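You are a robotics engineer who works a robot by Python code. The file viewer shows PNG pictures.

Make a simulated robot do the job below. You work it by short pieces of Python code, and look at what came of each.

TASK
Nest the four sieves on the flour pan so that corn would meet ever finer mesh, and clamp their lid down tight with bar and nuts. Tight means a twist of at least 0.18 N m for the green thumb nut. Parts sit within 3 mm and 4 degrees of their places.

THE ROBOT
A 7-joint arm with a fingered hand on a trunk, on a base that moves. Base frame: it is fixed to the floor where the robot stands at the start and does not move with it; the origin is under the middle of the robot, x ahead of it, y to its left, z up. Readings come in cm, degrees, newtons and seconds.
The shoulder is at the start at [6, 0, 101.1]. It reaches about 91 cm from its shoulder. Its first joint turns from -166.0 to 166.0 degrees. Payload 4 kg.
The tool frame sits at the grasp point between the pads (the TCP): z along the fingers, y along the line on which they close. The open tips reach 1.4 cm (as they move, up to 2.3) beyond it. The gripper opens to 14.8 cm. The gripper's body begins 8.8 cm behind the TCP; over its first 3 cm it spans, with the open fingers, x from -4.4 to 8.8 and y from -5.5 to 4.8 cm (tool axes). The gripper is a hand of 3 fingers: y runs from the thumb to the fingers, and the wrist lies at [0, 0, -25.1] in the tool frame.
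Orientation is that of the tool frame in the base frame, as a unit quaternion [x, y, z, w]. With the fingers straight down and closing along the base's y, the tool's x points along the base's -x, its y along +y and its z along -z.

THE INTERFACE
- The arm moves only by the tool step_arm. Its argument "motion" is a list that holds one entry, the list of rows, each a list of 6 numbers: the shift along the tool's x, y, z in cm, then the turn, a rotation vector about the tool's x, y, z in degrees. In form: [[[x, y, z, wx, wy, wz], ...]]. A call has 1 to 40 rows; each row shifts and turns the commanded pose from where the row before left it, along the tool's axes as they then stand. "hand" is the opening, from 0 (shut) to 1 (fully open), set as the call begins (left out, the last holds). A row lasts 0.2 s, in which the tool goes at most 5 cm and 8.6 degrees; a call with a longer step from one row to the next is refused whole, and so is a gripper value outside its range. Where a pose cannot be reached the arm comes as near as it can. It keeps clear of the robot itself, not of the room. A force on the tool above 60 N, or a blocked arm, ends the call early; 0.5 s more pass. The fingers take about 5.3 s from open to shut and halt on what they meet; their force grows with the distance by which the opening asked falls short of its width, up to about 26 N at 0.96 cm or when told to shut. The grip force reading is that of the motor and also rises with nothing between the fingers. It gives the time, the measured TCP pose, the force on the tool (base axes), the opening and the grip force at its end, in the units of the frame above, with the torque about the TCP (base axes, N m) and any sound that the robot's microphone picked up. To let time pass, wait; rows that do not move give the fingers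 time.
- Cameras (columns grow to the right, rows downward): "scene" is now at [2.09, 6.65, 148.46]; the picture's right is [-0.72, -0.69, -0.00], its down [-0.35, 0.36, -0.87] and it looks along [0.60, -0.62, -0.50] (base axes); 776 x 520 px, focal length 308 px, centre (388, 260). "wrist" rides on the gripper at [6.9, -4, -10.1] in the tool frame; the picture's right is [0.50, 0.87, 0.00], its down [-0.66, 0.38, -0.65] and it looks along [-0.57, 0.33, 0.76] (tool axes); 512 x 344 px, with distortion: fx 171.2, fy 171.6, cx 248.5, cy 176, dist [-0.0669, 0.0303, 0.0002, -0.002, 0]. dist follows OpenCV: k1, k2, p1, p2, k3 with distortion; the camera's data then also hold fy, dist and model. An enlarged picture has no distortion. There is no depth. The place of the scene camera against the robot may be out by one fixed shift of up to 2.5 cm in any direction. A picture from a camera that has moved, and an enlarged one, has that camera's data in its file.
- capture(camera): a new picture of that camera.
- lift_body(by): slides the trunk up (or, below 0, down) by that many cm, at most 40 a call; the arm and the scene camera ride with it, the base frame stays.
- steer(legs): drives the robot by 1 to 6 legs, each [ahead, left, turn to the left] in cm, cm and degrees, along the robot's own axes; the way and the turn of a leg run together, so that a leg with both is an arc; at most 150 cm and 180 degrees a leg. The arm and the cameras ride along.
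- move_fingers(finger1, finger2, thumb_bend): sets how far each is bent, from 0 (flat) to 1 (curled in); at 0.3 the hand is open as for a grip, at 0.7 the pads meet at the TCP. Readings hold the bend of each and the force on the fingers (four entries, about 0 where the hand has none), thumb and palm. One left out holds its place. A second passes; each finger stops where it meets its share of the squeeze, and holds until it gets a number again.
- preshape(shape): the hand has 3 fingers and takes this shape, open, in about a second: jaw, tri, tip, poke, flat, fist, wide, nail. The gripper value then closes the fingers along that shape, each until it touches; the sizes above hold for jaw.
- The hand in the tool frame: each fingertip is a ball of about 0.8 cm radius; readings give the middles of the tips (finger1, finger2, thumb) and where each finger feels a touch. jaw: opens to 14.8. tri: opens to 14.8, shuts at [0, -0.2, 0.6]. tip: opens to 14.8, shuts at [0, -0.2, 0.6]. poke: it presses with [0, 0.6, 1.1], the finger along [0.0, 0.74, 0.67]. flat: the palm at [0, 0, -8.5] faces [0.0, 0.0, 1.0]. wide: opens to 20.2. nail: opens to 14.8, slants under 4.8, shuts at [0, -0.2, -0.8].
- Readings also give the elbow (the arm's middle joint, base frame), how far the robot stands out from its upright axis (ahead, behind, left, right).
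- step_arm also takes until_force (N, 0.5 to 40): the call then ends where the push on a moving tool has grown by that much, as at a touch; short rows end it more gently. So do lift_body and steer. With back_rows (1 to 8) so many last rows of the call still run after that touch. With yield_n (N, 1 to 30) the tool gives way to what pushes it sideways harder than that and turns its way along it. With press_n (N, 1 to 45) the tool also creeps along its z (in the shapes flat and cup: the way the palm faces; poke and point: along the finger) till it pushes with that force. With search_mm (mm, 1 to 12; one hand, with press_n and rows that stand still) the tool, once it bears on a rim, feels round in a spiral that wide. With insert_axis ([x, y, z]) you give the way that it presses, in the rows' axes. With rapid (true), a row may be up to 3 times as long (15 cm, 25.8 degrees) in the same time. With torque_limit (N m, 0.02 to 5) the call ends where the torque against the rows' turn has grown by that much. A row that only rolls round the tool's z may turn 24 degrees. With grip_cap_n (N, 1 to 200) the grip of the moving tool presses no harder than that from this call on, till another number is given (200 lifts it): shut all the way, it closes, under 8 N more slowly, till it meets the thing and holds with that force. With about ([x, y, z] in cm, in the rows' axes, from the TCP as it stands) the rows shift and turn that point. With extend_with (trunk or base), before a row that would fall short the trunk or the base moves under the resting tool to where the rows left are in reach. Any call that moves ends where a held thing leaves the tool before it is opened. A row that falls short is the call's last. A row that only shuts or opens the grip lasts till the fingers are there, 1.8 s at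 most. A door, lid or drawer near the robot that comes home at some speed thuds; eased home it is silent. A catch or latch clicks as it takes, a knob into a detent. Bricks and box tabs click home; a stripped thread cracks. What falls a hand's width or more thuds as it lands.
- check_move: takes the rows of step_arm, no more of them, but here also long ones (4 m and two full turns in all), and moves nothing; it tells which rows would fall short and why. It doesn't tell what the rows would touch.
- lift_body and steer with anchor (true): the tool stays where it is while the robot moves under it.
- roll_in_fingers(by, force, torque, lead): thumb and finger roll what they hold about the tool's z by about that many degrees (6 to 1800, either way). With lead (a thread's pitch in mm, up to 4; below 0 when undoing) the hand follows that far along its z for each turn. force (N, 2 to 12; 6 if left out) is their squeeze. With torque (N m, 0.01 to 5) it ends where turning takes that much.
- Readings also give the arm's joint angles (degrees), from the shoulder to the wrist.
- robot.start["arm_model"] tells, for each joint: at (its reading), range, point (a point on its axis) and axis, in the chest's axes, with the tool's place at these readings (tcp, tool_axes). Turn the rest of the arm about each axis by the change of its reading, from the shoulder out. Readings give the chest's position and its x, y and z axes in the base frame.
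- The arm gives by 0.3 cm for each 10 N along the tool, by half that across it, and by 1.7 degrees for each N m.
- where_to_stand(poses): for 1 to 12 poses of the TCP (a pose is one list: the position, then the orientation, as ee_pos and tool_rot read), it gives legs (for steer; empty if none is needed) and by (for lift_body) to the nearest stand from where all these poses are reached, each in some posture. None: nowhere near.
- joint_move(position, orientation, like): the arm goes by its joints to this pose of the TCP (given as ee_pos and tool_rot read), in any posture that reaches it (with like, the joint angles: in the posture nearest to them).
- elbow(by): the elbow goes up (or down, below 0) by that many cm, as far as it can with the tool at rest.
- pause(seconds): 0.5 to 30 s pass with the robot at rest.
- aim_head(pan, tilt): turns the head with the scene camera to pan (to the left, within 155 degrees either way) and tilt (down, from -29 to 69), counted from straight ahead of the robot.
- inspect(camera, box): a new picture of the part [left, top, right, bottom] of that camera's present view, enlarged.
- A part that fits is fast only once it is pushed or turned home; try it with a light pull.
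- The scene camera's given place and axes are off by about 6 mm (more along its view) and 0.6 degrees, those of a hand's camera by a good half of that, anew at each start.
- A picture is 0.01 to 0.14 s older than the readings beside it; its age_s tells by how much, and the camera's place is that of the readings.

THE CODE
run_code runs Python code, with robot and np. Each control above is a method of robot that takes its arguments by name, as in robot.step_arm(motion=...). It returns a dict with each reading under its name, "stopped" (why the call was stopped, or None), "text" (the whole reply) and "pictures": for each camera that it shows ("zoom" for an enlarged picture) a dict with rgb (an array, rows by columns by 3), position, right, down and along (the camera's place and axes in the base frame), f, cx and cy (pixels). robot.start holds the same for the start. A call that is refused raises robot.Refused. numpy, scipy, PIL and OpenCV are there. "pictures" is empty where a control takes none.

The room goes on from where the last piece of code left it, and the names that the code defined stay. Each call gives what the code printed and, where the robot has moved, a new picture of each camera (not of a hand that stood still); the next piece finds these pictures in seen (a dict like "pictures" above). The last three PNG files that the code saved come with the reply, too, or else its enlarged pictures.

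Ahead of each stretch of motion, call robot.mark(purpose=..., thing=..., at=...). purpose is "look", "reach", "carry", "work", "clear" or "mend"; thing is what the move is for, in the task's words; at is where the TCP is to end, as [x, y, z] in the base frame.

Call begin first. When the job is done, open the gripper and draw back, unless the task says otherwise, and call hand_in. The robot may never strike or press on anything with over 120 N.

Request:
begin()

```text
The code runs in /workdir/runs/start0.
time: 0.0
ee_pos: [3.34, -32.26, 102.77]
tool_rot: [0.001, 1.0, 0.0, 0.0]
ft_force: [0.6, 0.0, 0.3]
torque: [0.01, 0.03, -0.02]
finger_gap: 14.78
grasp_force: 0.1
shape: jaw
bend: [0.3, 0.3, 0.3]
finger forces: [0.1, 0.1, 0.0, 0.0, 0.0, 0.1]
fingertips: [[7.08, 4.11, 0.52], [-7.14, 4.06, 0.55], [-0.04, -8.19, 0.55]]
joint angles: [3.4, -29.3, -69.1, 114.4, -27.8, 78.4, -153.7]
elbow: [-9.27, -2.66, 130.91]
trunk travel left (down, up): [-44.6, 14.4]
robot x, y, heading: [0.15, 0.0, -0.1]
stands out: [26.1, 28.5, 35.9, 41.3]
chest position: [-0.02, 0.1, 101.16]
chest axes: [[1.0, 0.0, 0.0001], [0.0, 1.0, 0.0], [-0.0001, 0.0, 1.0]]
head pan, tilt: [-46.2, 30.1]
at 0 s; pictures: scene, wrist
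```

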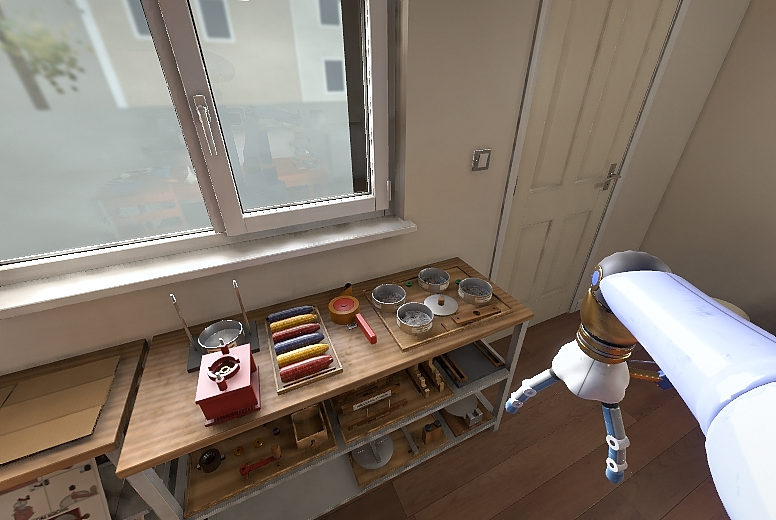

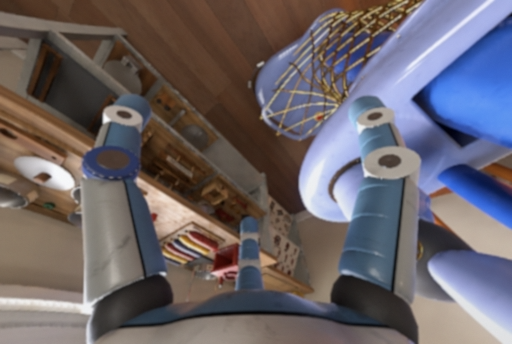

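```python
import json
from PIL import Image
print({k:v for k,v in robot.start.items() if k not in('pictures','text')})
P={}
def save(pic,name):
    Image.fromarray(pic['rgb']).save(name+'.png')
def zoom(cam,box,name):
    r=robot.inspect(camera=cam,box=list(map(int,box)))
    p=r['pictures']['zoom']; P[name]=p; save(p,name); return p
p=zoom('scene',[360,245,530,360],'z1'); print({k:v for k,v in p.items() if k!='rgb'},p['rgb'].shape)
p=zoom('scene',[150,270,320,400],'z2')
P['s0']=robot.start['pictures']['scene']
```

```text
{'stopped': None, 'time': 0.0, 'ee_pos': [3.34, -32.26, 102.77], 'tool_rot': [0.001, 1.0, 0.0, 0.0], 'ft_force': [0.6, 0.0, 0.3], 'torque': [0.01, 0.03, -0.02], 'finger_gap': 14.78, 'grasp_force': 0.1, 'shape': 'jaw', 'bend': [0.3, 0.3, 0.3], 'finger forces': [0.1, 0.1, 0.0, 0.0, 0.0, 0.1], 'fingertips': [[7.08, 4.11, 0.52], [-7.14, 4.06, 0.55], [-0.04, -8.19, 0.55]], 'joint angles': [3.4, -29.3, -69.1, 114.4, -27.8, 78.4, -153.7], 'elbow': [-9.27, -2.66, 130.91], 'trunk travel left (down, up)': [-44.6, 14.4], 'robot x, y, heading': [0.15, 0.0, -0.1], 'stands out': [26.1, 28.5, 35.9, 41.3], 'chest position': [-0.02, 0.1, 101.16], 'chest axes': [[1.0, 0.0, 0.0001], [0.0, 1.0, 0.0], [-0.0001, 0.0, 1.0]], 'head pan, tilt': [-46.2, 30.1], 'arm_model': {'at': [3.44, -29.3, -69.08, 114.37, -27.81, 78.43, -153.73], 'range': [[-164.0, 164.0], [-84.0, 118.0], [-147.0, 147.0], [2.0, 147.0], [-164.0, 164.0], [-115.0, 115.0], [-172.0, 172.0]], 'point': [[6.01, 0.0, -16.17], [6.01, 0.0, 0.02], [1.08, 0.3, 8.83], [-9.5, -2.48, 30.01], [-6.25, -12.91, 31.1], [3.28, -32.23, 26.69], [3.28, -32.23, 19.69]], 'axis': [[-0.0001, 0.0, -1.0], [0.06, 0.9982, 0.0], [-0.4884, 0.0294, 0.8721], [0.8346, 0.3076, 0.4571], [0.4336, -0.8785, -0.2007], [0.8967, 0.4426, 0.0], [0.0, 0.0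, -1.0]], 'slides': [False, False, False, False, False, False, False], 'tcp': [3.28, -32.23, 1.62], 'tool_axes': [[-1.0, 0.0, 0.0], [0.0, 1.0, 0.0], [0.0, 0.0, -1.0]]}}
{'position': array([  2.09,   6.65, 148.46]), 'right': array([-7.216e-01, -6.923e-01, -1.000e-04]), 'down': array([-0.3473,  0.362 , -0.8651]), 'along': array([ 0.5989, -0.6242, -0.5016]), 'f': 1391.3, 'cx': 130.3, 'cy': 67.8, 'age_s': 0.12} (520, 776, 3)
at 0 s; pictures: z1.png, z2.png
```

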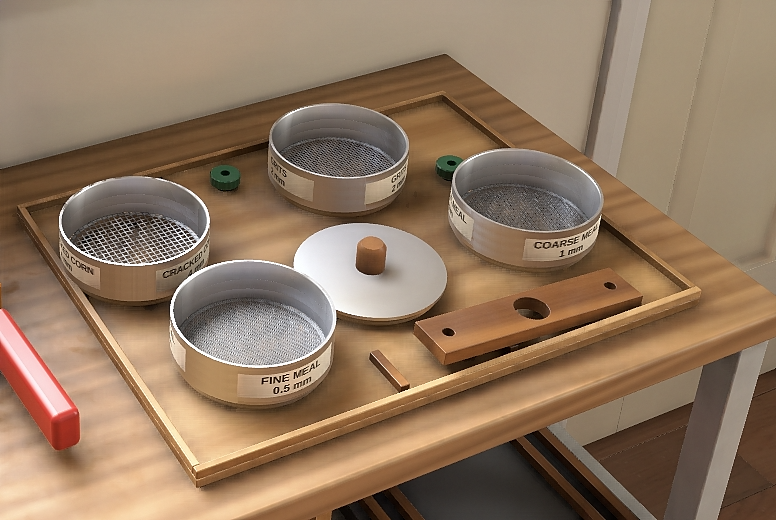

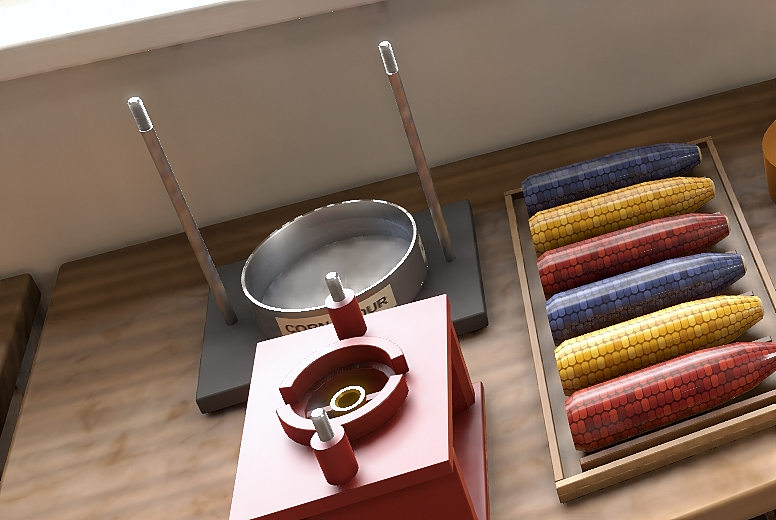

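```python
p=zoom('scene',[370,262,470,330],'z1')
p=zoom('scene',[425,268,520,333],'z2')
p=zoom('scene',[100,330,560,520],'z3')
def ray(p,u,v):
    d=np.array(p['along'])+np.array(p['right'])*(u-p['cx'])/p['f']+np.array(p['down'])*(v-p['cy'])/p.get('fy',p['f'])
    return np.array(p['position'],float),d/np.linalg.norm(d)
def onz(p,u,v,z):
    o,d=ray(p,u,v); return o+d*(z-o[2])/d[2]
s=P['s0']
print('floor leg',onz(s,496,429,0))
for z in (60,65,70,75,80):
    print(z,[onz(s,*q,z).round(1) for q in [(533,313),(457,257),(117,473),(153,337)]])
```

```text
floor leg [ 25.6293365  -94.93472688   0.        ]
60 [array([  29.1, -114.1,   60. ]), array([  81.1, -133.8,   60. ]), array([82. , 25.6, 60. ]), array([133.1,   6. ,  60. ])]
65 [array([  27.6, -107.3,   65. ]), array([  76.6, -125.8,   65. ]), array([77.5, 24.6, 65. ]), array([125.7,   6.1,  65. ])]
70 [array([  26.1, -100.4,   70. ]), array([  72.2, -117.9,   70. ]), array([73. , 23.5, 70. ]), array([118.3,   6.1,  70. ])]
75 [array([ 24.6, -93.6,  75. ]), array([  67.7, -110. ,   75. ]), array([68.5, 22.4, 75. ]), array([110.9,   6.2,  75. ])]
80 [array([ 23. , -86.8,  80. ]), array([  63.2, -102. ,   80. ]), array([63.9, 21.3, 80. ]), array([103.5,   6.2,  80. ])]
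at 0 s; pictures: z1.png, z2.png, z3.png
```

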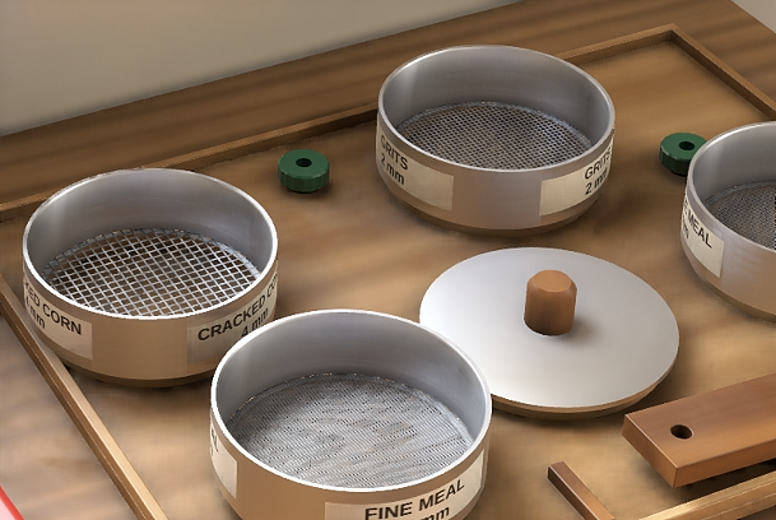

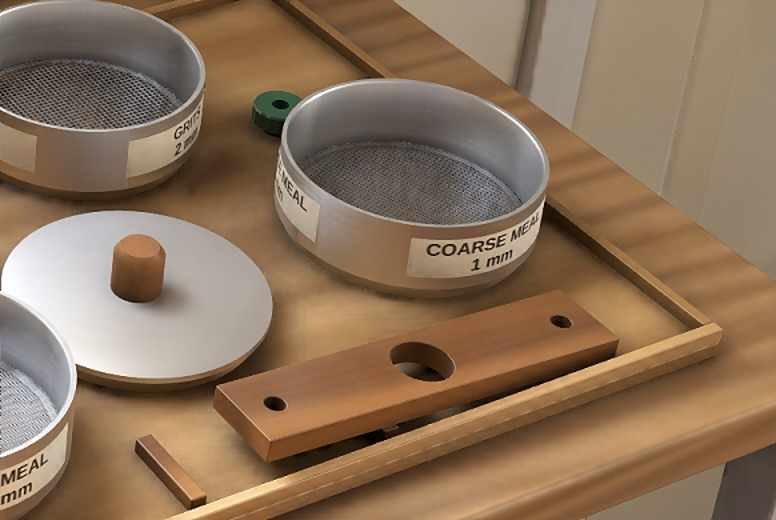

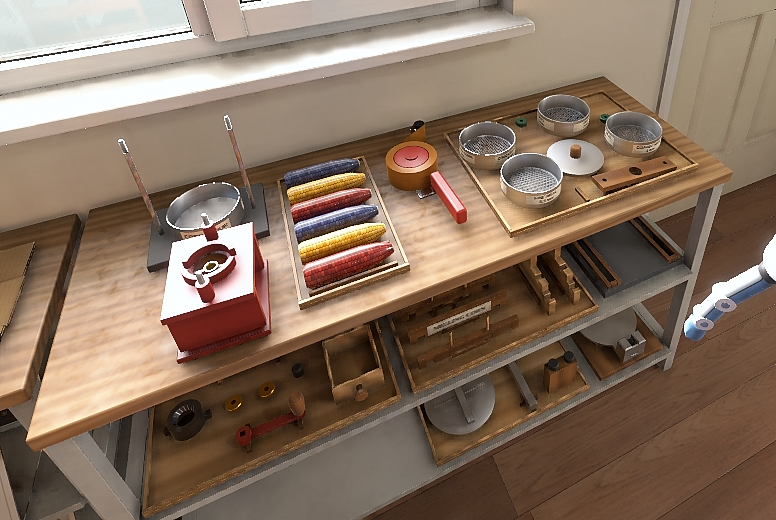

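```python
zoom('scene',[365,255,455,315],'a_trayL')
zoom('scene',[425,258,525,325],'a_trayR')
zoom('scene',[385,292,485,359],'a_trayF')
zoom('scene',[150,272,300,372],'a_pan')
zoom('scene',[420,300,620,434],'a_leg')
zoom('scene',[20,200,440,380],'a_sill')
```

```text
at 0 s; pictures: a_pan.png, a_leg.png, a_sill.png
```

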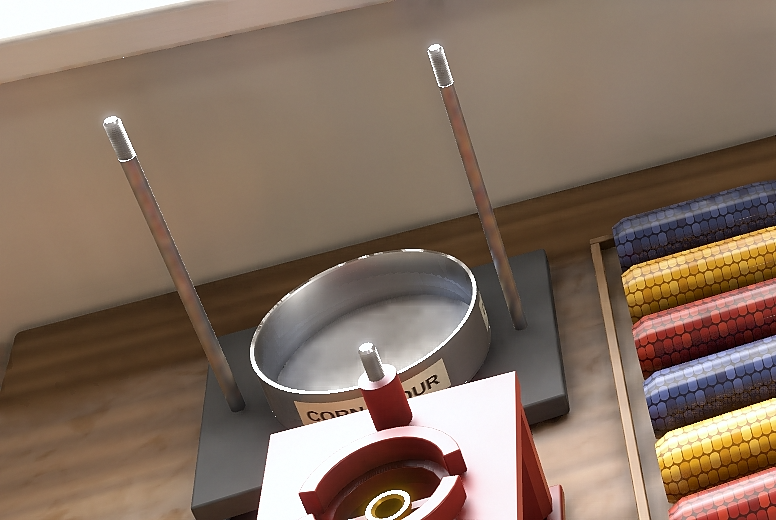

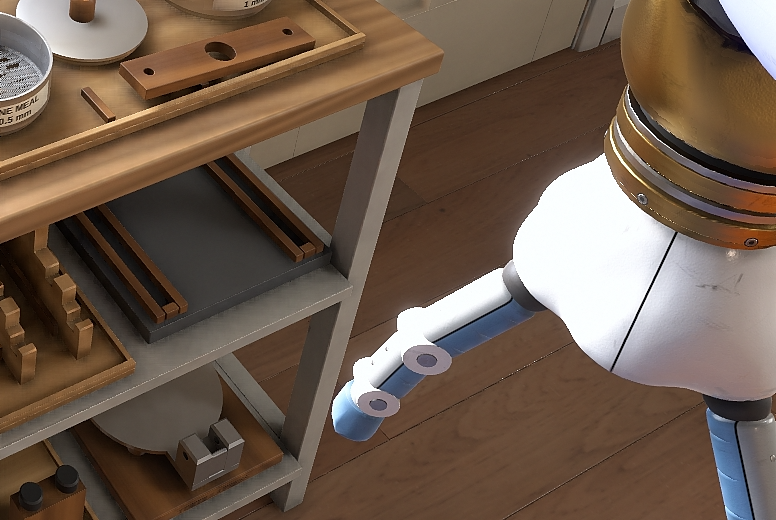

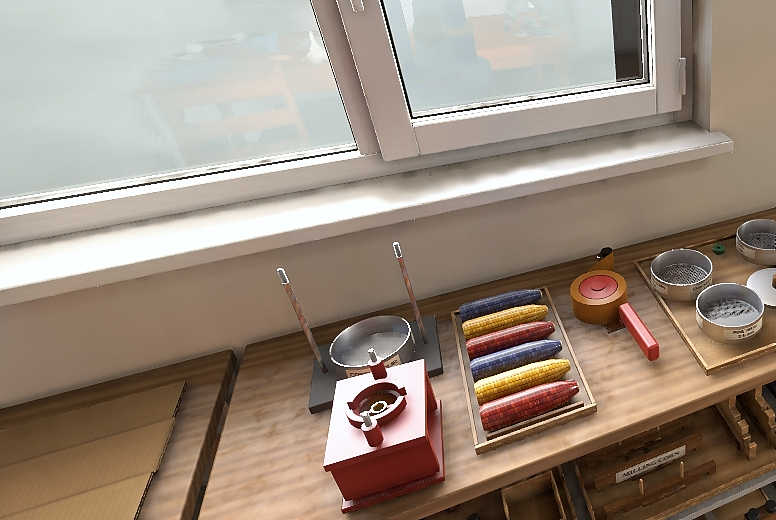

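```python
np.set_printoptions(precision=2,suppress=True,linewidth=160)
p=P['a_leg']
b=onz(p,287,512,0); print('leg bottom',b)
def onvert(p,u,v,xy):
    o,d=ray(p,u,v); t=((np.array(xy[:2])-o[:2])@d[:2])/(d[:2]@d[:2]); return o+d*t
print('leg top',onvert(p,399,89,b))
H=74
s=P['s0']
A=onz(P['a_leg'],443,52,H);B=onz(s,117,473,H)
tdir=(B-A)/np.linalg.norm(B-A); ndir=np.array([tdir[1],-tdir[0],0])
print(A,B,np.linalg.norm(B-A),np.degrees(np.arctan2(ndir[1],ndir[0])))
def nt(q): return np.array([q@ndir,q@tdir,q[2]])
print('corners',nt(A),nt(B),nt(onz(s,457,257,H)))
p=P['z1']
for n,l,r,z in [('cracked',(23,240),(278,246),H+5.5),('fine',(211,395),(492,405),H+5.5),('grits',(377,100),(616,120),H+5.5),('lid',(420,320),(679,335),H+1.5),('nut',(279,162),(328,165),H+1.5)]:
    a=onz(p,*l,z);b_=onz(p,*r,z);print(n,nt((a+b_)/2),np.linalg.norm(a-b_))
p=P['z2']
for n,l,r,z in [('coarse',(281,140),(550,172),H+5.5),('bar',(274,403),(561,322),H+2.5),('nut',(253,102),(303,106),H+1.5)]:
    a=onz(p,*l,z);b_=onz(p,*r,z);print(n,nt((a+b_)/2),np.linalg.norm(a-b_))
p=P['a_pan']
a=onz(p,237,408,H+2);b=onz(p,519,326,H+2);print('posts',nt(a),nt(b),np.linalg.norm(a-b))
print(nt(onvert(p,112,120,a)),nt(onvert(p,435,48,b)))
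print('mill',nt(onz(P['a_sill'],343,514,H)),nt(onz(P['a_sill'],446,480,H)))
m=onz(P['a_sill'],345,500,H+1);print(nt(onvert(P['a_sill'],324,467,m)))
```

```text
leg bottom [ 25.64 -92.86   0.  ]
leg top [ 26.7  -92.6   69.55]
[ 24.45 -95.06  74.  ] [69.35 22.63 74.  ] 125.95757247894791 -20.883134784676194
corners [ 56.73 -80.09  74.  ] [56.73 45.86 74.  ] [103.85 -79.78  74.  ]
cracked [ 84.08 -33.37  79.5 ] 12.536186911876225
fine [ 69.59 -36.43  79.5 ] 12.553170802752888
grits [ 86.96 -55.21  79.5 ] 12.687842454962354
lid [ 74.25 -50.5   75.5 ] 12.674334902927257
nut [ 91.98 -46.41  75.5 ] 2.6767384455530934
coarse [ 73.39 -65.52  79.5 ] 12.64279799238796
bar [ 63.74 -58.56  76.5 ] 15.319262417776809
nut [ 84.54 -66.3   75.5 ] 2.5957873316527387
posts [87.3  31.69 76.  ] [87.46 15.81 76.  ] 15.883683047339352
[87.31 31.66 97.44] [87.46 15.81 97.4 ]
mill [59.96 28.61 74.  ] [59.29 15.54 74.  ]
[61.09 28.57 82.53]
at 0 s; pictures: none, as the robot has not moved
```

```python
P['w0']=robot.start['pictures']['wrist']
print({k:v for k,v in P['w0'].items() if k!='rgb'})
p=zoom('wrist',[0,0,512,344],'w0z');print({k:v for k,v in p.items() if k!='rgb'},p['rgb'].shape)
p=zoom('scene',[480,320,720,500],'a_hand')
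```

```text
{'position': array([ -3.54, -36.33, 112.73]), 'right': array([-0.5 ,  0.87,  0.  ]), 'down': array([0.65, 0.38, 0.66]), 'along': array([ 0.57,  0.33, -0.76]), 'f': 171.2, 'cx': 248.5, 'cy': 176.0, 'fy': 171.6, 'dist': array([-0.07,  0.03,  0.  , -0.  ,  0.  ]), 'model': 'radial', 'age_s': 0.11}
{'position': array([ -3.54, -36.33, 112.73]), 'right': array([-0.5 ,  0.87,  0.  ]), 'down': array([0.65, 0.38, 0.66]), 'along': array([ 0.57,  0.33, -0.76]), 'f': 166.0, 'cx': 248.6, 'cy': 176.9, 'age_s': 0.11} (346, 512, 3)
at 0 s; pictures: w0z.png, a_hand.png
```

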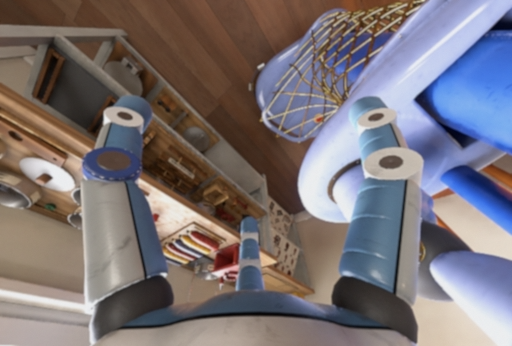

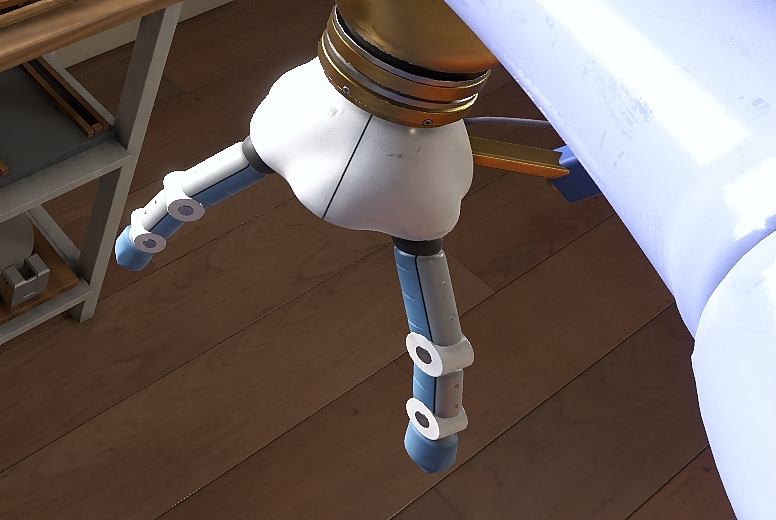

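```python
from scipy.spatial.transform import Rotation as Rot, Slerp
from scipy.optimize import least_squares
import cv2
st=robot.start
def pose(r): return np.array(r['ee_pos'],float),Rot.from_quat(r['tool_rot'])
p0,R0=pose(st)
p=P['w0z']
np.set_printoptions(precision=3)
print('cam in tool',R0.inv().apply(p['position']-p0),[R0.inv().apply(p[k]) for k in('right','down','along')])
def tray_(p,u,v):
    o,d=ray(p,u,v); return R0.inv().apply(o-p0),R0.inv().apply(d)
for ang,sg,pts in[(30,-1,[(392,161),(376,117)]),(270,1,[(111,162),(123,116)])]:
    e=np.array([np.cos(np.radians(ang)),np.sin(np.radians(ang)),0]);n=np.array([-e[1],e[0],0])*sg
    for off in(0.85,1.0):
        for q in pts:
            o,d=tray_(p,*q);t=(off-o@n)/(d@n);x=o+d*t;print(ang,off,q,round(x@e,2),round(x[2],2))
def proj(p,X):
    X=np.atleast_2d(X)-p['position'];x=X@p['right']/(X@p['along']);y=X@p['down']/(X@p['along'])
    if 'dist' in p:
        k1,k2,p1,p2,k3=p['dist'];r2=x*x+y*y;k=1+k1*r2+k2*r2**2+k3*r2**3
        x,y=x*k+2*p1*x*y+p2*(r2+2*x*x),y*k+p1*(r2+2*y*y)+2*p2*x*y
    return np.stack([p['cx']+p['f']*x,p['cy']+p.get('fy',p['f'])*y],1)
tips=R0.apply(st['fingertips'])+p0
print(proj(p,tips),proj(P['a_hand'],tips))
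# finger1 from the scene camera
e=np.array([np.cos(np.radians(30)),np.sin(np.radians(30)),0]);n=np.array([-e[1],e[0],0])
for q,off in[((423,354),0.95),((422,419),0.9),((418,240),0),((431,447),0)]:
    o,d=tray_(P['a_hand'],*q);t=(off-o@n)/(d@n);x=o+d*t;print(q,x@e,x[2])
```

```text
cam in tool [ 6.872 -4.084 -9.96 ] [array([0.502, 0.865, 0.   ]), array([-0.653,  0.38 , -0.655]), array([-0.566,  0.329,  0.755])]
30 0.85 (392, 161) 6.92 -4.6
30 0.85 (376, 117) 7.99 -1.45
30 1.0 (392, 161) 6.84 -4.74
30 1.0 (376, 117) 7.89 -1.66
270 0.85 (111, 162) 6.83 -4.65
270 0.85 (123, 116) 8.04 -1.48
270 1.0 (111, 162) 6.76 -4.79
270 1.0 (123, 116) 7.94 -1.69
[[362.281 115.357]
 [248.61  224.832]
 [137.608 114.816]] [[382.887 457.985]
 [ 97.136 261.756]
 [303.592 201.702]]
(423, 354) 7.73806602969035 -7.6961916610692
(422, 419) 8.87423785208305 -4.727843394920733
(418, 240) 5.137966464077178 -11.345014215353316
(431, 447) 9.319696733931998 -2.787703050442701
at 0 s; pictures: none, as the robot has not moved
```

```python
pa=P['a_hand']
def shifted(p,s): q=dict(p);q['position']=p['position']+s;return q
e1=np.array([.866,.5,0]);n1=np.array([-.5,.866,0]);e2=np.array([-.866,.5,0]);n2=np.array([.5,.866,0]);Z=np.array([0,0,1.])
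pts=[e1*8.2+Z*.55,e2*8.2+Z*.55,e1*6.85-Z*4.7+n1*.95,e1*7.98-Z*1.55+n1*.9,e2*6.85-Z*4.7+n2*.95,e2*7.98-Z*1.55+n2*.9]
uv=np.array([(431,447),(133,251),(423,354),(422,419),(186,210),(149,243)])
X=R0.apply(pts)+p0
sol=least_squares(lambda s:(proj(shifted(pa,s),X)-uv).ravel(),np.zeros(3));print(sol.x,sol.fun)
HANDOBS=[('a_hand',X.copy(),uv.copy())]
AM=st['arm_model'];q0=np.array(AM['at']);rng=np.array(AM['range'])
def fk(q):
    R=np.eye(3);t=np.zeros(3);pts=[]
    for i in range(7):
        a=np.array(AM['axis'][i]);a=a/np.linalg.norm(a);c=np.array(AM['point'][i])
        pts.append(R@c+t)
        Ri=Rot.from_rotvec(a*np.radians(q[i]-q0[i])).as_matrix()
        t=t+R@(c-Ri@c);R=R@Ri
    return R@np.array(AM['tcp'])+t,R@np.array(AM['tool_axes']).T,np.array(pts)
RD=Rot.from_quat([0,1,0,0])
def Ry(yaw): return Rot.from_euler('z',yaw,degrees=True)*RD
def ik(pos,R,qs):
    def f(q):
        a,b,_=fk(q);return np.r_[a-pos,30*(Rot.from_matrix(b)*R.inv()).as_rotvec(),0.002*(q-qs)]
    s=least_squares(f,np.clip(qs,rng[:,0]+.1,rng[:,1]-.1),bounds=(rng[:,0],rng[:,1]));return s.x,np.linalg.norm(s.fun[:6])
q=q0
prev=np.array(AM['tcp']);py=0
for name,pos,yaw in[('fine',(42,-32,95-113),-30),('fine',(42,-32,78-113),-30),('up',(42,-32,104-113),-30),('pan',(60,27,104-113),-30),('pan',(60,27,83-113),-30)]:
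    for s_ in np.linspace(0.1,1,10):
        q,e=ik(prev+(np.array(pos)-prev)*s_,Ry(py+(yaw-py)*s_),q)
    prev=np.array(pos);py=yaw
    print(name,q.round(0),round(e,2),fk(q)[2][3])
```

```text
[ 1.248  1.854 -0.37 ] [-4.415 -3.815  1.708 -0.157  3.278  3.308  1.722  1.288 -1.904 -0.205 -0.564 -0.749]
fine [-103.  -45. -129.   98.  -40.   57.  -71.] 0.0 [ 14.4   -24.012  22.363]
fine [-112.  -62. -143.   97.  -54.   40.  -62.] 0.0 [ 19.538 -28.055  13.293]
up [-100.  -38. -123.   93.  -33.   68.  -76.] 0.0 [ 12.707 -21.34   25.436]
pan [-164.  -70.  -90.   76.  -71.   88.    1.] 5.42 [37.411 -5.211 11.557]
pan [-164.  -84. -104.   82.  -83.   70.    4.] 5.48 [39.253 -5.857  2.643]
at 0 s; pictures: none, as the robot has not moved
```

```python
LOG=[]
last=dict(st)
def do(name,**kw):
    global last
    r=getattr(robot,name)(**kw)
    if 'ee_pos' in r: last=r; LOG.append((name,{k:v for k,v in r.items() if k!='pictures'}))
    return r
def leg_to(n,t,head):
    x,y,h=last['robot x, y, heading']
    D=(n*ndir+t*tdir)[:2]-np.array([x,y]);th=np.radians(head-h)
    a=-(np.radians(h)+th/2)
    v=np.array([[np.cos(a),-np.sin(a)],[np.sin(a),np.cos(a)]])@D/np.sinc(th/2/np.pi)
    return [float(v[0]),float(v[1]),float(head-h)]
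HEAD=float(np.degrees(np.arctan2(ndir[1],ndir[0])))
def W(n,t,z): return n*ndir+t*tdir+np.array([0,0,z])
robot.mark(purpose='reach',thing='fine meal sieve (0.5 mm)',at=W(70,-34,78).tolist())
leg=leg_to(27.5,2,HEAD);print(leg)
r=do('steer',legs=[leg]);print(r['text'])
r=do('lift_body',by=11);print(r['text'])
r=do('aim_head',pan=-22,tilt=56);print(r['text'])
```

```text
[27.412238399680035, -3.0370358227255005, -20.783134784676193]
time: 2.9
ee_pos: [17.53, -39.16, 102.7]
tool_rot: [0.182, 0.983, 0.0, 0.001]
ft_force: [-0.3, -0.1, 0.3]
torque: [-0.03, -0.02, -0.03]
finger_gap: 14.78
grasp_force: 0.0
shape: jaw
bend: [0.3, 0.3, 0.3]
finger forces: [0.1, 0.0, 0.1, 0.0, 0.0, 0.0]
fingertips: [[7.08, 4.11, 0.52], [-7.14, 4.06, 0.55], [-0.04, -8.19, 0.55]]
joint angles: [5.3, -27.0, -69.2, 114.4, -25.8, 77.2, -156.1]
elbow: [17.7, -6.82, 131.88]
trunk travel left (down, up): [-44.6, 14.4]
robot x, y, heading: [26.15, -7.91, -21.0]
stands out: [26.1, 32.3, 36.0, 41.3]
chest position: [25.99, -7.83, 101.11]
chest axes: [[0.934, -0.3572, 0.0005], [0.3572, 0.934, -0.0001], [-0.0004, 0.0003, 1.0]]
head pan, tilt: [-46.2, 30.1]
time: 4.8
ee_pos: [17.51, -39.08, 113.56]
tool_rot: [0.182, 0.983, 0.0, 0.001]
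ft_force: [-0.2, 0.1, -0.3]
torque: [-0.01, 0.0, 0.01]
finger_gap: 14.78
grasp_force: 0.1
shape: jaw
bend: [0.3, 0.3, 0.3]
finger forces: [0.0, 0.0, 0.0, 0.0, 0.0, 0.1]
fingertips: [[7.08, 4.11, 0.52], [-7.14, 4.06, 0.55], [-0.04, -8.19, 0.55]]
joint angles: [5.3, -27.1, -69.3, 114.6, -25.9, 77.1, -156.0]
elbow: [17.24, -6.82, 142.69]
trunk travel left (down, up): [-55.6, 3.4]
robot x, y, heading: [26.12, -7.89, -21.0]
stands out: [26.1, 32.3, 36.0, 41.3]
chest position: [25.96, -7.85, 112.17]
chest axes: [[0.9342, -0.3567, 0.0001], [0.3567, 0.9342, -0.0001], [0.0, 0.0001, 1.0]]
head pan, tilt: [-46.2, 30.1]
time: 6.1
ee_pos: [17.5, -39.09, 113.6]
tool_rot: [0.182, 0.983, 0.0, 0.001]
ft_force: [-0.3, -0.3, -0.2]
torque: [0.03, 0.03, -0.01]
finger_gap: 14.78
grasp_force: 0.0
shape: jaw
bend: [0.3, 0.3, 0.3]
finger forces: [0.0, 0.0, 0.1, 0.0, 0.0, 0.0]
fingertips: [[7.08, 4.11, 0.52], [-7.14, 4.06, 0.55], [-0.04, -8.19, 0.55]]
joint angles: [5.3, -27.1, -69.2, 114.6, -25.9, 77.1, -156.0]
elbow: [17.24, -6.82, 142.69]
trunk travel left (down, up): [-55.6, 3.4]
robot x, y, heading: [26.12, -7.89, -21.0]
stands out: [26.1, 32.3, 31.3, 41.3]
chest position: [25.96, -7.86, 112.17]
chest axes: [[0.9342, -0.3567, 0.0001], [0.3567, 0.9342, 0.0], [-0.0001, 0.0, 1.0]]
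head pan, tilt: [-22.0, 56.0]
at 6 s; pictures: scene, wrist
```

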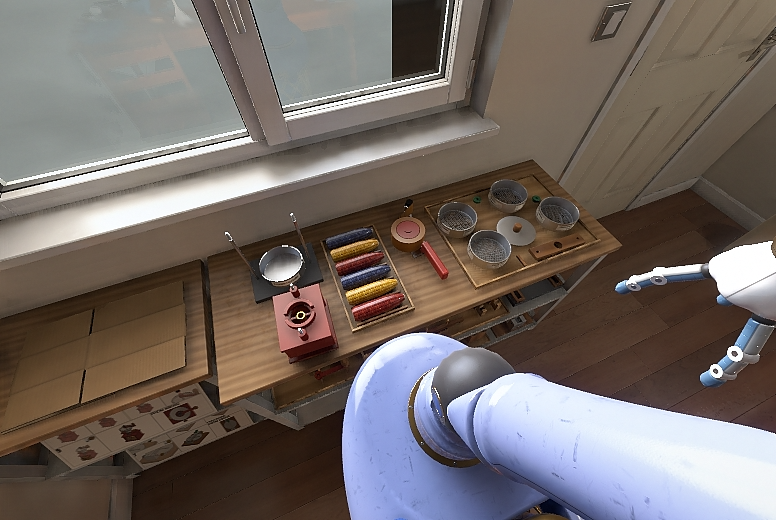

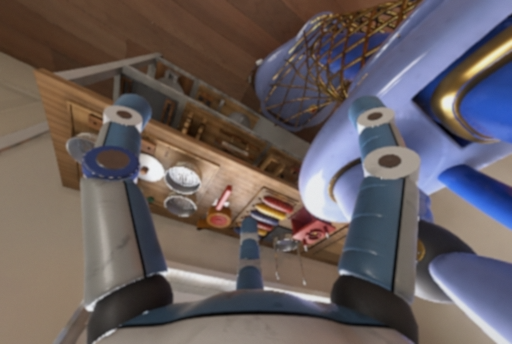

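```python
P['s1']=seen['scene'];P['w1']=seen['wrist']
STATE={}
for k in ['s0','w0','w0z','z1','z2','z3']+[k for k in P if k.startswith('a_')]: STATE[k]=st
STATE['s1']=STATE['w1']=last
def zoom(cam,box,name):
    r=robot.inspect(camera=cam,box=list(map(int,box)))
    p=r['pictures']['zoom']; P[name]=p; STATE[name]=last; save(p,name); return p
print({k:v for k,v in P['s1'].items() if k!='rgb'})
zoom('scene',[600,240,776,400],'b_hand')
zoom('scene',[205,205,355,305],'b_pan')
zoom('scene',[420,172,570,272],'b_trayL')
zoom('scene',[490,185,625,275],'b_trayR')
```

```text
{'position': array([ 32.24,   2.37, 154.8 ]), 'right': array([-0.681, -0.733,  0.   ]), 'down': array([-0.607,  0.564, -0.56 ]), 'along': array([ 0.41 , -0.381, -0.829]), 'f': 307.7, 'cx': 388.0, 'cy': 260.0, 'age_s': 0.098}
at 6 s; pictures: b_pan.png, b_trayL.png, b_trayR.png
```

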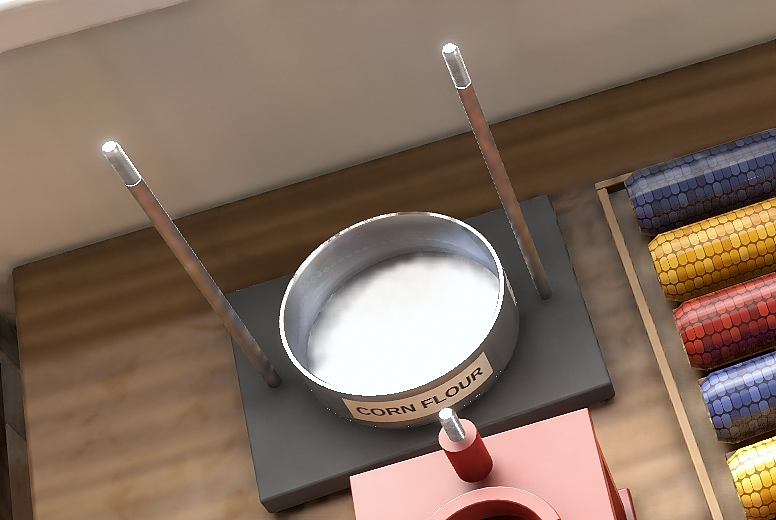

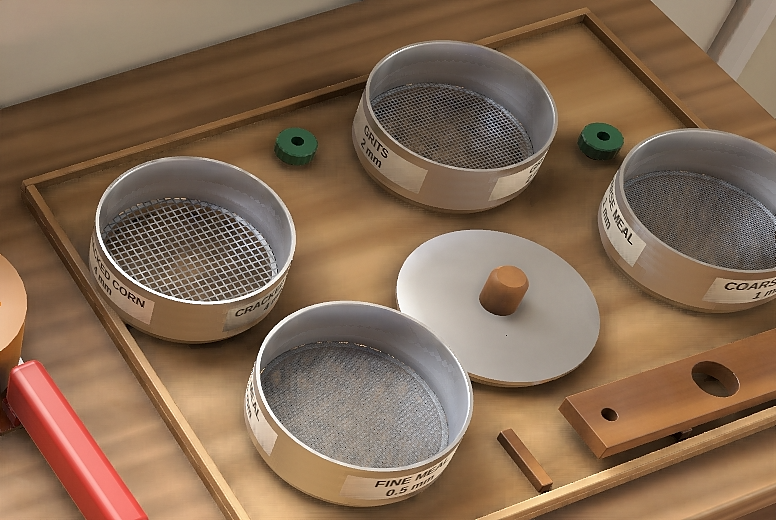

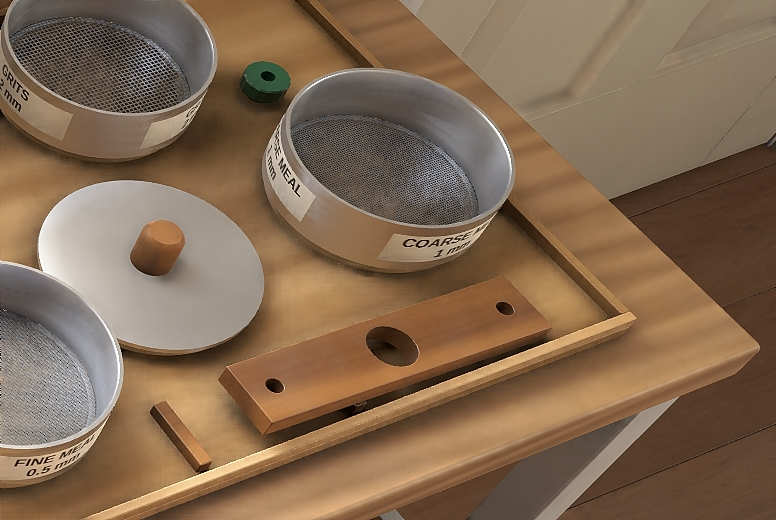

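View /workdir/runs/start0/b_hand.png

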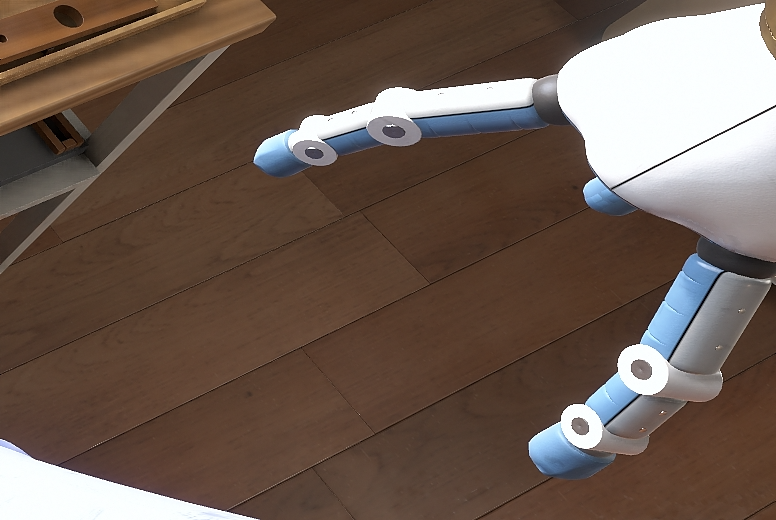

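```python
OBS={ # point: [(picture,u,v)]
'nut1':[('z1',303,162),('b_trayL',297,140)],'knob':[('z1',550,280),('z2',138,245),('b_trayL',509,277)],
'trayBR':[('z1',673,25),('b_trayL',586,8)],'nut2':[('z2',279,103),('b_trayR',268,76)],
'barL':[('z2',274,403),('b_trayR',274,386)],'barR':[('z2',561,322),('b_trayR',505,308)],'barC':[('z2',422,361),('b_trayR',393,347)],
'bar_bl':[('z2',216,386),('b_trayR',226,366)],'bar_fl':[('z2',269,443),('b_trayR',274,422)],'bar_fr':[('z2',619,340),('b_trayR',552,327)],'bar_br':[('z2',560,290),('b_trayR',502,276)],
'trayFR':[('z2',723,328),('b_trayR',637,317)],'tabFR':[('a_leg',443,52),('b_trayR',761,347)],
'postL':[('a_pan',112,120),('b_pan',109,146)],'postR':[('a_pan',435,47),('b_pan',449,47)],
'footL':[('a_pan',237,408),('b_pan',274,383)],'footR':[('a_pan',519,326),('b_pan',545,294)],
'standBR':[('a_pan',546,250),('b_pan',548,195)],'stud':[('a_pan',367,347),('b_pan',446,413)],
'millBR':[('a_pan',516,372),('b_pan',588,408)],'millBL':[('a_pan',271,434),('b_pan',350,476)],
'tabBL':[('a_pan',17,331),('b_pan',13,267)],'cornBL':[('a_pan',590,239),('b_pan',595,183)]}
# hand marks at bend 0.3: (picture, finger angle, side, kind,u,v)
HOBS=[('a_hand',30,1,'pip',423,354),('a_hand',30,1,'dip',422,419),('a_hand',150,-1,'pip',186,210),('a_hand',150,-1,'dip',149,243),
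('a_hand',30,0,'tip',431,447),('a_hand',150,0,'tip',133,251),
('b_hand',30,1,'pip',642,370),('b_hand',30,1,'dip',580,426),('b_hand',150,-1,'pip',393,131),('b_hand',150,-1,'dip',314,153),
('b_hand',30,0,'tip',560,452),('b_hand',150,0,'tip',277,156),('b_hand',270,0,'tip',606,195),
('w0z',30,-1,'pip',392,161),('w0z',30,-1,'dip',376,117),('w0z',270,1,'pip',111,162),('w0z',270,1,'dip',123,116)]
def iswrist(k): return np.linalg.norm(P[k]['position']-np.array(STATE[k]['ee_pos']))<15
def cam(k,c):
    p=dict(P[k]);M=np.array([p['right'],p['down'],p['along']]).T
    U,_,V=np.linalg.svd(M);M=U@V
    if iswrist(k): sh=M@c[9:12];rv=c[12:15]
    else: sh=Rot.from_euler('z',STATE[k]['robot x, y, heading'][2],degrees=True).apply(c[0:3])+M@c[3:6];rv=c[6:9]
    M=M@Rot.from_rotvec(np.radians(rv)).as_matrix()
    p['position']=p['position']+sh;p['right'],p['down'],p['along']=M.T;return p
def tri(obs,c):
    A=np.zeros((3,3));b=np.zeros(3)
    for k,u,v in obs:
        o,d=ray(cam(k,c),u,v);M=np.eye(3)-np.outer(d,d);A+=M;b+=M@o
    return np.linalg.solve(A,b)
SIG=np.r_[[1.5]*3,.4,.4,.7,[.45]*3,.25,.25,.35,[.3]*3]
def bundle(C0):
    names=list(OBS);times=sorted({STATE[o[0]]['time'] for n in names for o in OBS[n]}|{STATE[o[0]]['time'] for o in HOBS})
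    keys=sorted({o[0] for n in names for o in OBS[n]}|{o[0] for o in HOBS})
    grp=sorted({(STATE[k]['time'],iswrist(k)) for k in keys})
    x0=np.r_[C0,6.85,-4.7,.95,7.98,-1.55,.9,np.zeros(6*len(grp)),np.ravel([tri(OBS[n],C0) for n in names])]
    def f(x):
        c=x[:15];hp=x[15:21];nz=x[21:21+6*len(grp)].reshape(-1,6);X=x[21+6*len(grp):].reshape(-1,3);cs={}
        for k in keys:
            p=cam(k,c);e=nz[grp.index((STATE[k]['time'],iswrist(k)))];Rr=Rot.from_rotvec(np.radians(e[3:]))
            p['position']=p['position']+e[:3]
            for a in('right','down','along'):p[a]=Rr.apply(p[a])
            cs[k]=p
        res=[c/SIG,(nz/np.r_[[.05]*3,[.05]*3]).ravel(),(hp-x0[15:21])/.3]
        for n,Xi in zip(names,X):
            for k,u,v in OBS[n]: res.append((proj(cs[k],Xi)[0]-(u,v))/1.0)
        for k,ang,sg,kind,u,v in HOBS:
            e=np.array([np.cos(np.radians(ang)),np.sin(np.radians(ang)),0]);n=np.array([-e[1],e[0],0])*sg
            r_,z_,o_={'pip':hp[:3],'dip':hp[3:],'tip':(8.2,.55,0)}[kind];pp,RR=pose(STATE[k])
            res.append((proj(cs[k],pp+RR.apply(e*r_+Z*z_+n*o_))[0]-(u,v))/(4 if kind=='tip' else 1.2))
        return np.concatenate(res)
    s=least_squares(f,x0,loss='soft_l1')
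    cov=np.linalg.inv(s.jac.T@s.jac);sd=np.sqrt(np.diag(cov))
    X=dict(zip(names,s.x[21+6*len(grp):].reshape(-1,3)))
    print('C',s.x[:15],'\nsd',sd[:15],'\nhand',s.x[15:21],'rms',np.sqrt(np.mean(s.fun**2)),np.abs(s.fun).max())
    for n,e in zip(names,sd[21+6*len(grp):].reshape(-1,3)): print(n,nt(X[n]).round(2),e.round(2))
    return s.x[:15],X
C,PT=bundle(np.r_[1.2,1.8,-.3,np.zeros(12)])
print(np.linalg.norm(PT['postL']-PT['postR']),np.linalg.norm(PT['barL']-PT['barR']))
```

```text
C [ 0.79   0.579 -0.331 -0.288  0.533 -0.142  0.095 -0.489  0.319 -0.024  0.075  0.117  0.004  0.079  0.124] 
sd [0.306 0.468 0.525 0.436 0.381 0.33  0.244 0.173 0.176 0.081 0.101 0.191 0.295 0.293 0.223] 
hand [ 6.677 -4.83   0.99   7.82  -1.668  0.927] rms 0.409110761180804 1.735232718372231
nut1 [ 90.96 -43.04  76.52] [0.39 0.38 0.33]
knob [ 73.91 -47.17  78.93] [0.31 0.36 0.31]
trayBR [ 95.23 -70.26  75.62] [0.43 0.51 0.39]
nut2 [ 83.15 -62.11  76.8 ] [0.35 0.41 0.32]
barL [ 63.6  -47.39  77.48] [0.25 0.31 0.25]
barR [ 63.64 -63.43  76.27] [0.27 0.36 0.27]
barC [ 63.49 -55.29  77.03] [0.25 0.33 0.26]
bar_bl [ 65.7  -45.91  77.38] [0.25 0.3  0.25]
bar_fl [ 61.64 -45.76  77.51] [0.27 0.39 0.37]
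bar_fr [ 61.67 -65.07  76.1 ] [0.26 0.37 0.27]
bar_br [ 65.65 -65.18  76.03] [0.28 0.4  0.31]
trayFR [ 60.58 -70.27  75.75] [0.27 0.39 0.28]
tabFR [ 56.85 -76.58  74.32] [0.27 0.53 0.4 ]
postL [87.71 33.71 97.38] [0.48 0.36 0.4 ]
postR [87.75 17.82 97.4 ] [0.43 0.31 0.35]
footL [87.52 33.77 76.2 ] [0.5  0.38 0.46]
footR [87.56 17.92 76.25] [0.47 0.33 0.43]
standBR [95.15 15.88 75.76] [0.55 0.34 0.47]
stud [72.81 23.25 89.69] [0.32 0.32 0.33]
millBR [73.92 17.24 84.34] [0.33 0.31 0.34]
millBL [74.54 29.08 84.51] [0.35 0.34 0.37]
tabBL [103.26  47.81  74.59] [0.73 0.44 0.57]
cornBL [94.72 12.98 76.01] [0.51 0.33 0.44]
15.887537917596623 16.08733676773944
at 6 s; pictures: none, as the robot has not moved
```

```python
from scipy.ndimage import map_coordinates, gaussian_filter, gaussian_filter1d
def circ(c,r,a,R=None):
    X=np.stack([r*np.cos(a),r*np.sin(a),0*a],1)
    return np.array(c)+(X if R is None else R.apply(X))
def cdist(p,c,r,uv,R=None):
    a=np.linspace(0,2*np.pi,721);q=proj(p,circ(c,r,a,R));uv=np.atleast_2d(uv)
    i=np.argmin(((uv[:,None]-q[None,:-1])**2).sum(2),1);t=q[i+1]-q[i];t/=np.linalg.norm(t,axis=1)[:,None]
    d=uv-q[i];return d[:,0]*t[:,1]-d[:,1]*t[:,0]
def fitcirc(obs,c0,r0,fixz=None,fixr=None):
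    def un(x): return np.array([x[0],x[1],x[2] if fixz is None else fixz]),(x[3] if fixr is None else fixr)
    def f(x):
        c,r=un(x);return np.concatenate([cdist(cam(k,C),c,r,np.array(uv,float)) for k,uv in obs.items()]+[1e-3*(x-np.r_[c0,r0])])
    s=least_squares(f,np.r_[c0,r0],loss='soft_l1');c,r=un(s.x);return c,r,np.sqrt(np.mean(s.fun**2))
RIM={'fine':{'z1':[(211,395),(232,345),(340,309),(430,329),(492,405),(465,462),(370,492),(260,466)],'b_trayL':[(253,368),(280,318),(345,300),(430,326),(473,400),(450,452),(385,472),(290,440)]},
'cracked':{'z1':[(23,240),(60,188),(150,168),(235,187),(278,246),(240,300),(155,320),(60,298)],'b_trayL':[(95,220),(120,173),(185,156),(260,181),(296,238),(270,288),(208,305),(125,277)]},
'grits':{'z1':[(377,100),(410,61),(490,44),(575,67),(616,120),(585,164),(505,179),(410,153)],'b_trayL':[(364,92),(385,54),(440,40),(520,62),(558,118),(535,158),(480,171),(395,145)]},
'coarse':{'z2':[(281,140),(315,94),(395,78),(500,104),(550,172),(520,218),(440,235),(325,205)],'b_trayR':[(280,125),(305,83),(370,68),(465,99),(515,170),(495,216),(430,232),(325,197)]},
'pan':{'a_pan':[(250,354),(290,292),(350,260),(410,250),(478,293),(440,352),(318,397),(265,382)],'b_pan':[(279,325),(310,256),(360,221),(415,211),(506,283),(470,355),(375,399),(300,374)]}}
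CEN={}
for n,g in[('fine',(70,-34,80)),('cracked',(84,-31,80)),('grits',(87,-52,80)),('coarse',(73,-62,80)),('pan',(87.6,25.8,81))]:
    c,r,e=fitcirc(RIM[n],W(*g),6.2);CEN[n]=c;print(n,nt(c),r,e)
print(nt(onvert(cam('b_trayL',C),385,505,CEN['fine']+6.2*(P['s1']['position']-CEN['fine'])/np.linalg.norm((P['s1']['position']-CEN['fine'])[:2]))))
zoom('scene',[220,226,244,250],'b_post');zoom('scene',[466,190,490,210],'b_nut');zoom('scene',[460,225,520,275],'b_fine')
print('sill',nt(tri([('a_sill',733,141),('s1',499,127)],C)),nt(tri([('a_sill',733,153),('s1',499,133)],C)))
```

```text
fine [ 70.138 -34.086  79.386] 6.285005049858595 0.9520254114370875
cracked [ 84.437 -30.955  79.487] 6.248128019750379 0.9236997876612675
grits [ 87.858 -53.039  78.906] 6.364127218687302 1.3248177777744323
coarse [ 74.075 -63.023  79.094] 6.3861624147647476 1.6428216011446912
pan [87.484 25.744 80.142] 6.276687280305652 0.9283280119361013
[ 63.099 -31.545  77.794]
sill [ 99.444 -50.61   97.212] [ 99.296 -50.946  94.708]
at 6 s; pictures: b_post.png, b_nut.png, b_fine.png
```

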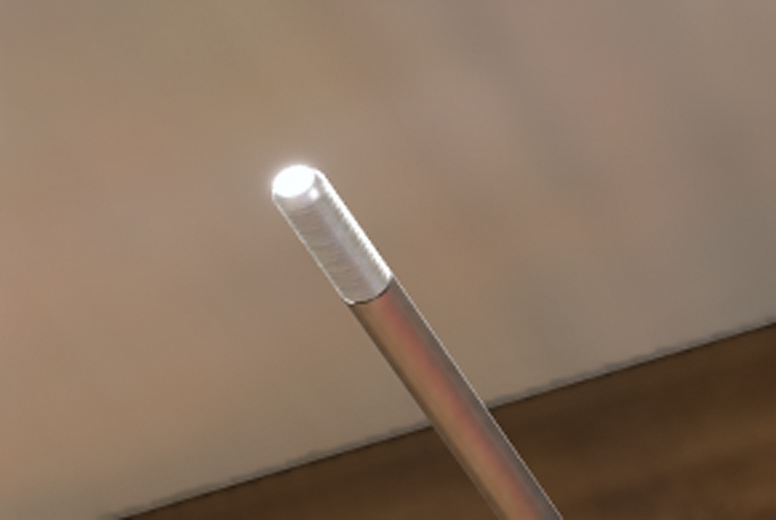

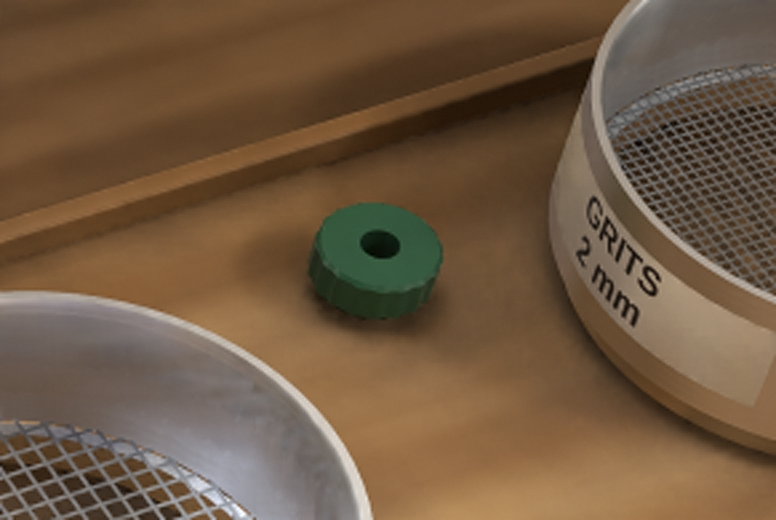

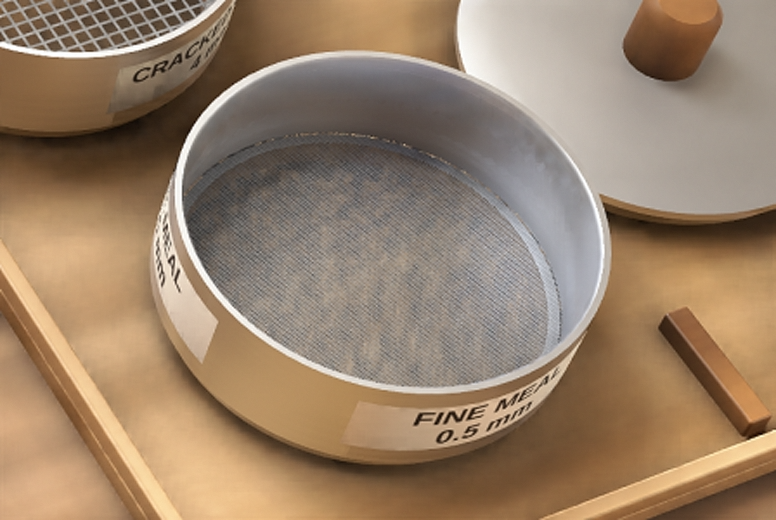

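```python
def RP(psi): return Ry(HEAD+psi-30)
def tochest(pos,R,stand=None):
    cp=np.array(last['chest position']) if stand is None else W(*stand)
    Rc=Rot.from_euler('z',HEAD,degrees=True)
    return Rc.inv().apply(pos-cp),Rc.inv()*R
q=np.array([45,45,0,90,0,45,0.])
for name,pos,psi in[('above',W(70.1,-34.1,92),-18),('grip',W(70.1,-34.1,78),-18),('up',W(78,-5,104),-9),('over',W(87.6,25.8,104),0),('pan',W(87.6,25.8,82),0)]:
    q,e=ik(*tochest(pos,RP(psi)),q);print(name,q.round(0),round(e,2),fk(q)[2][3])
    if name=='above':qa=q.copy()
print(nt(np.array(last['chest position'])))
print(robot.where_to_stand(poses=[list(W(87.6,25.8,82))+list(RP(0).as_quat()),list(W(87.6,25.8,104))+list(RP(0).as_quat())])['text'])
```

```text
above [ 58.  42.  20.  90. -18.  51. -74.] 0.0 [ 20.35  -20.778  22.575]
grip [ 55.  58.  15.  88. -22.  37. -71.] 0.0 [ 24.386 -24.263  14.844]
up [ 33.  24.  31.  99. -14.  61. -48.] 0.0 [20.937 -7.365 29.501]
over [-11.  50.  28.  55. -21.  80. -26.] 0.0 [32.903  6.881 19.4  ]
pan [-12.  66.  23.  64. -26.  55. -22.] 0.0 [37.111  7.874 10.831]
[ 27.056   1.91  112.17 ]
legs: [[0.0, 22.5, 0.0]]
by: 0.0
at 6 s; pictures: scene, wrist
```

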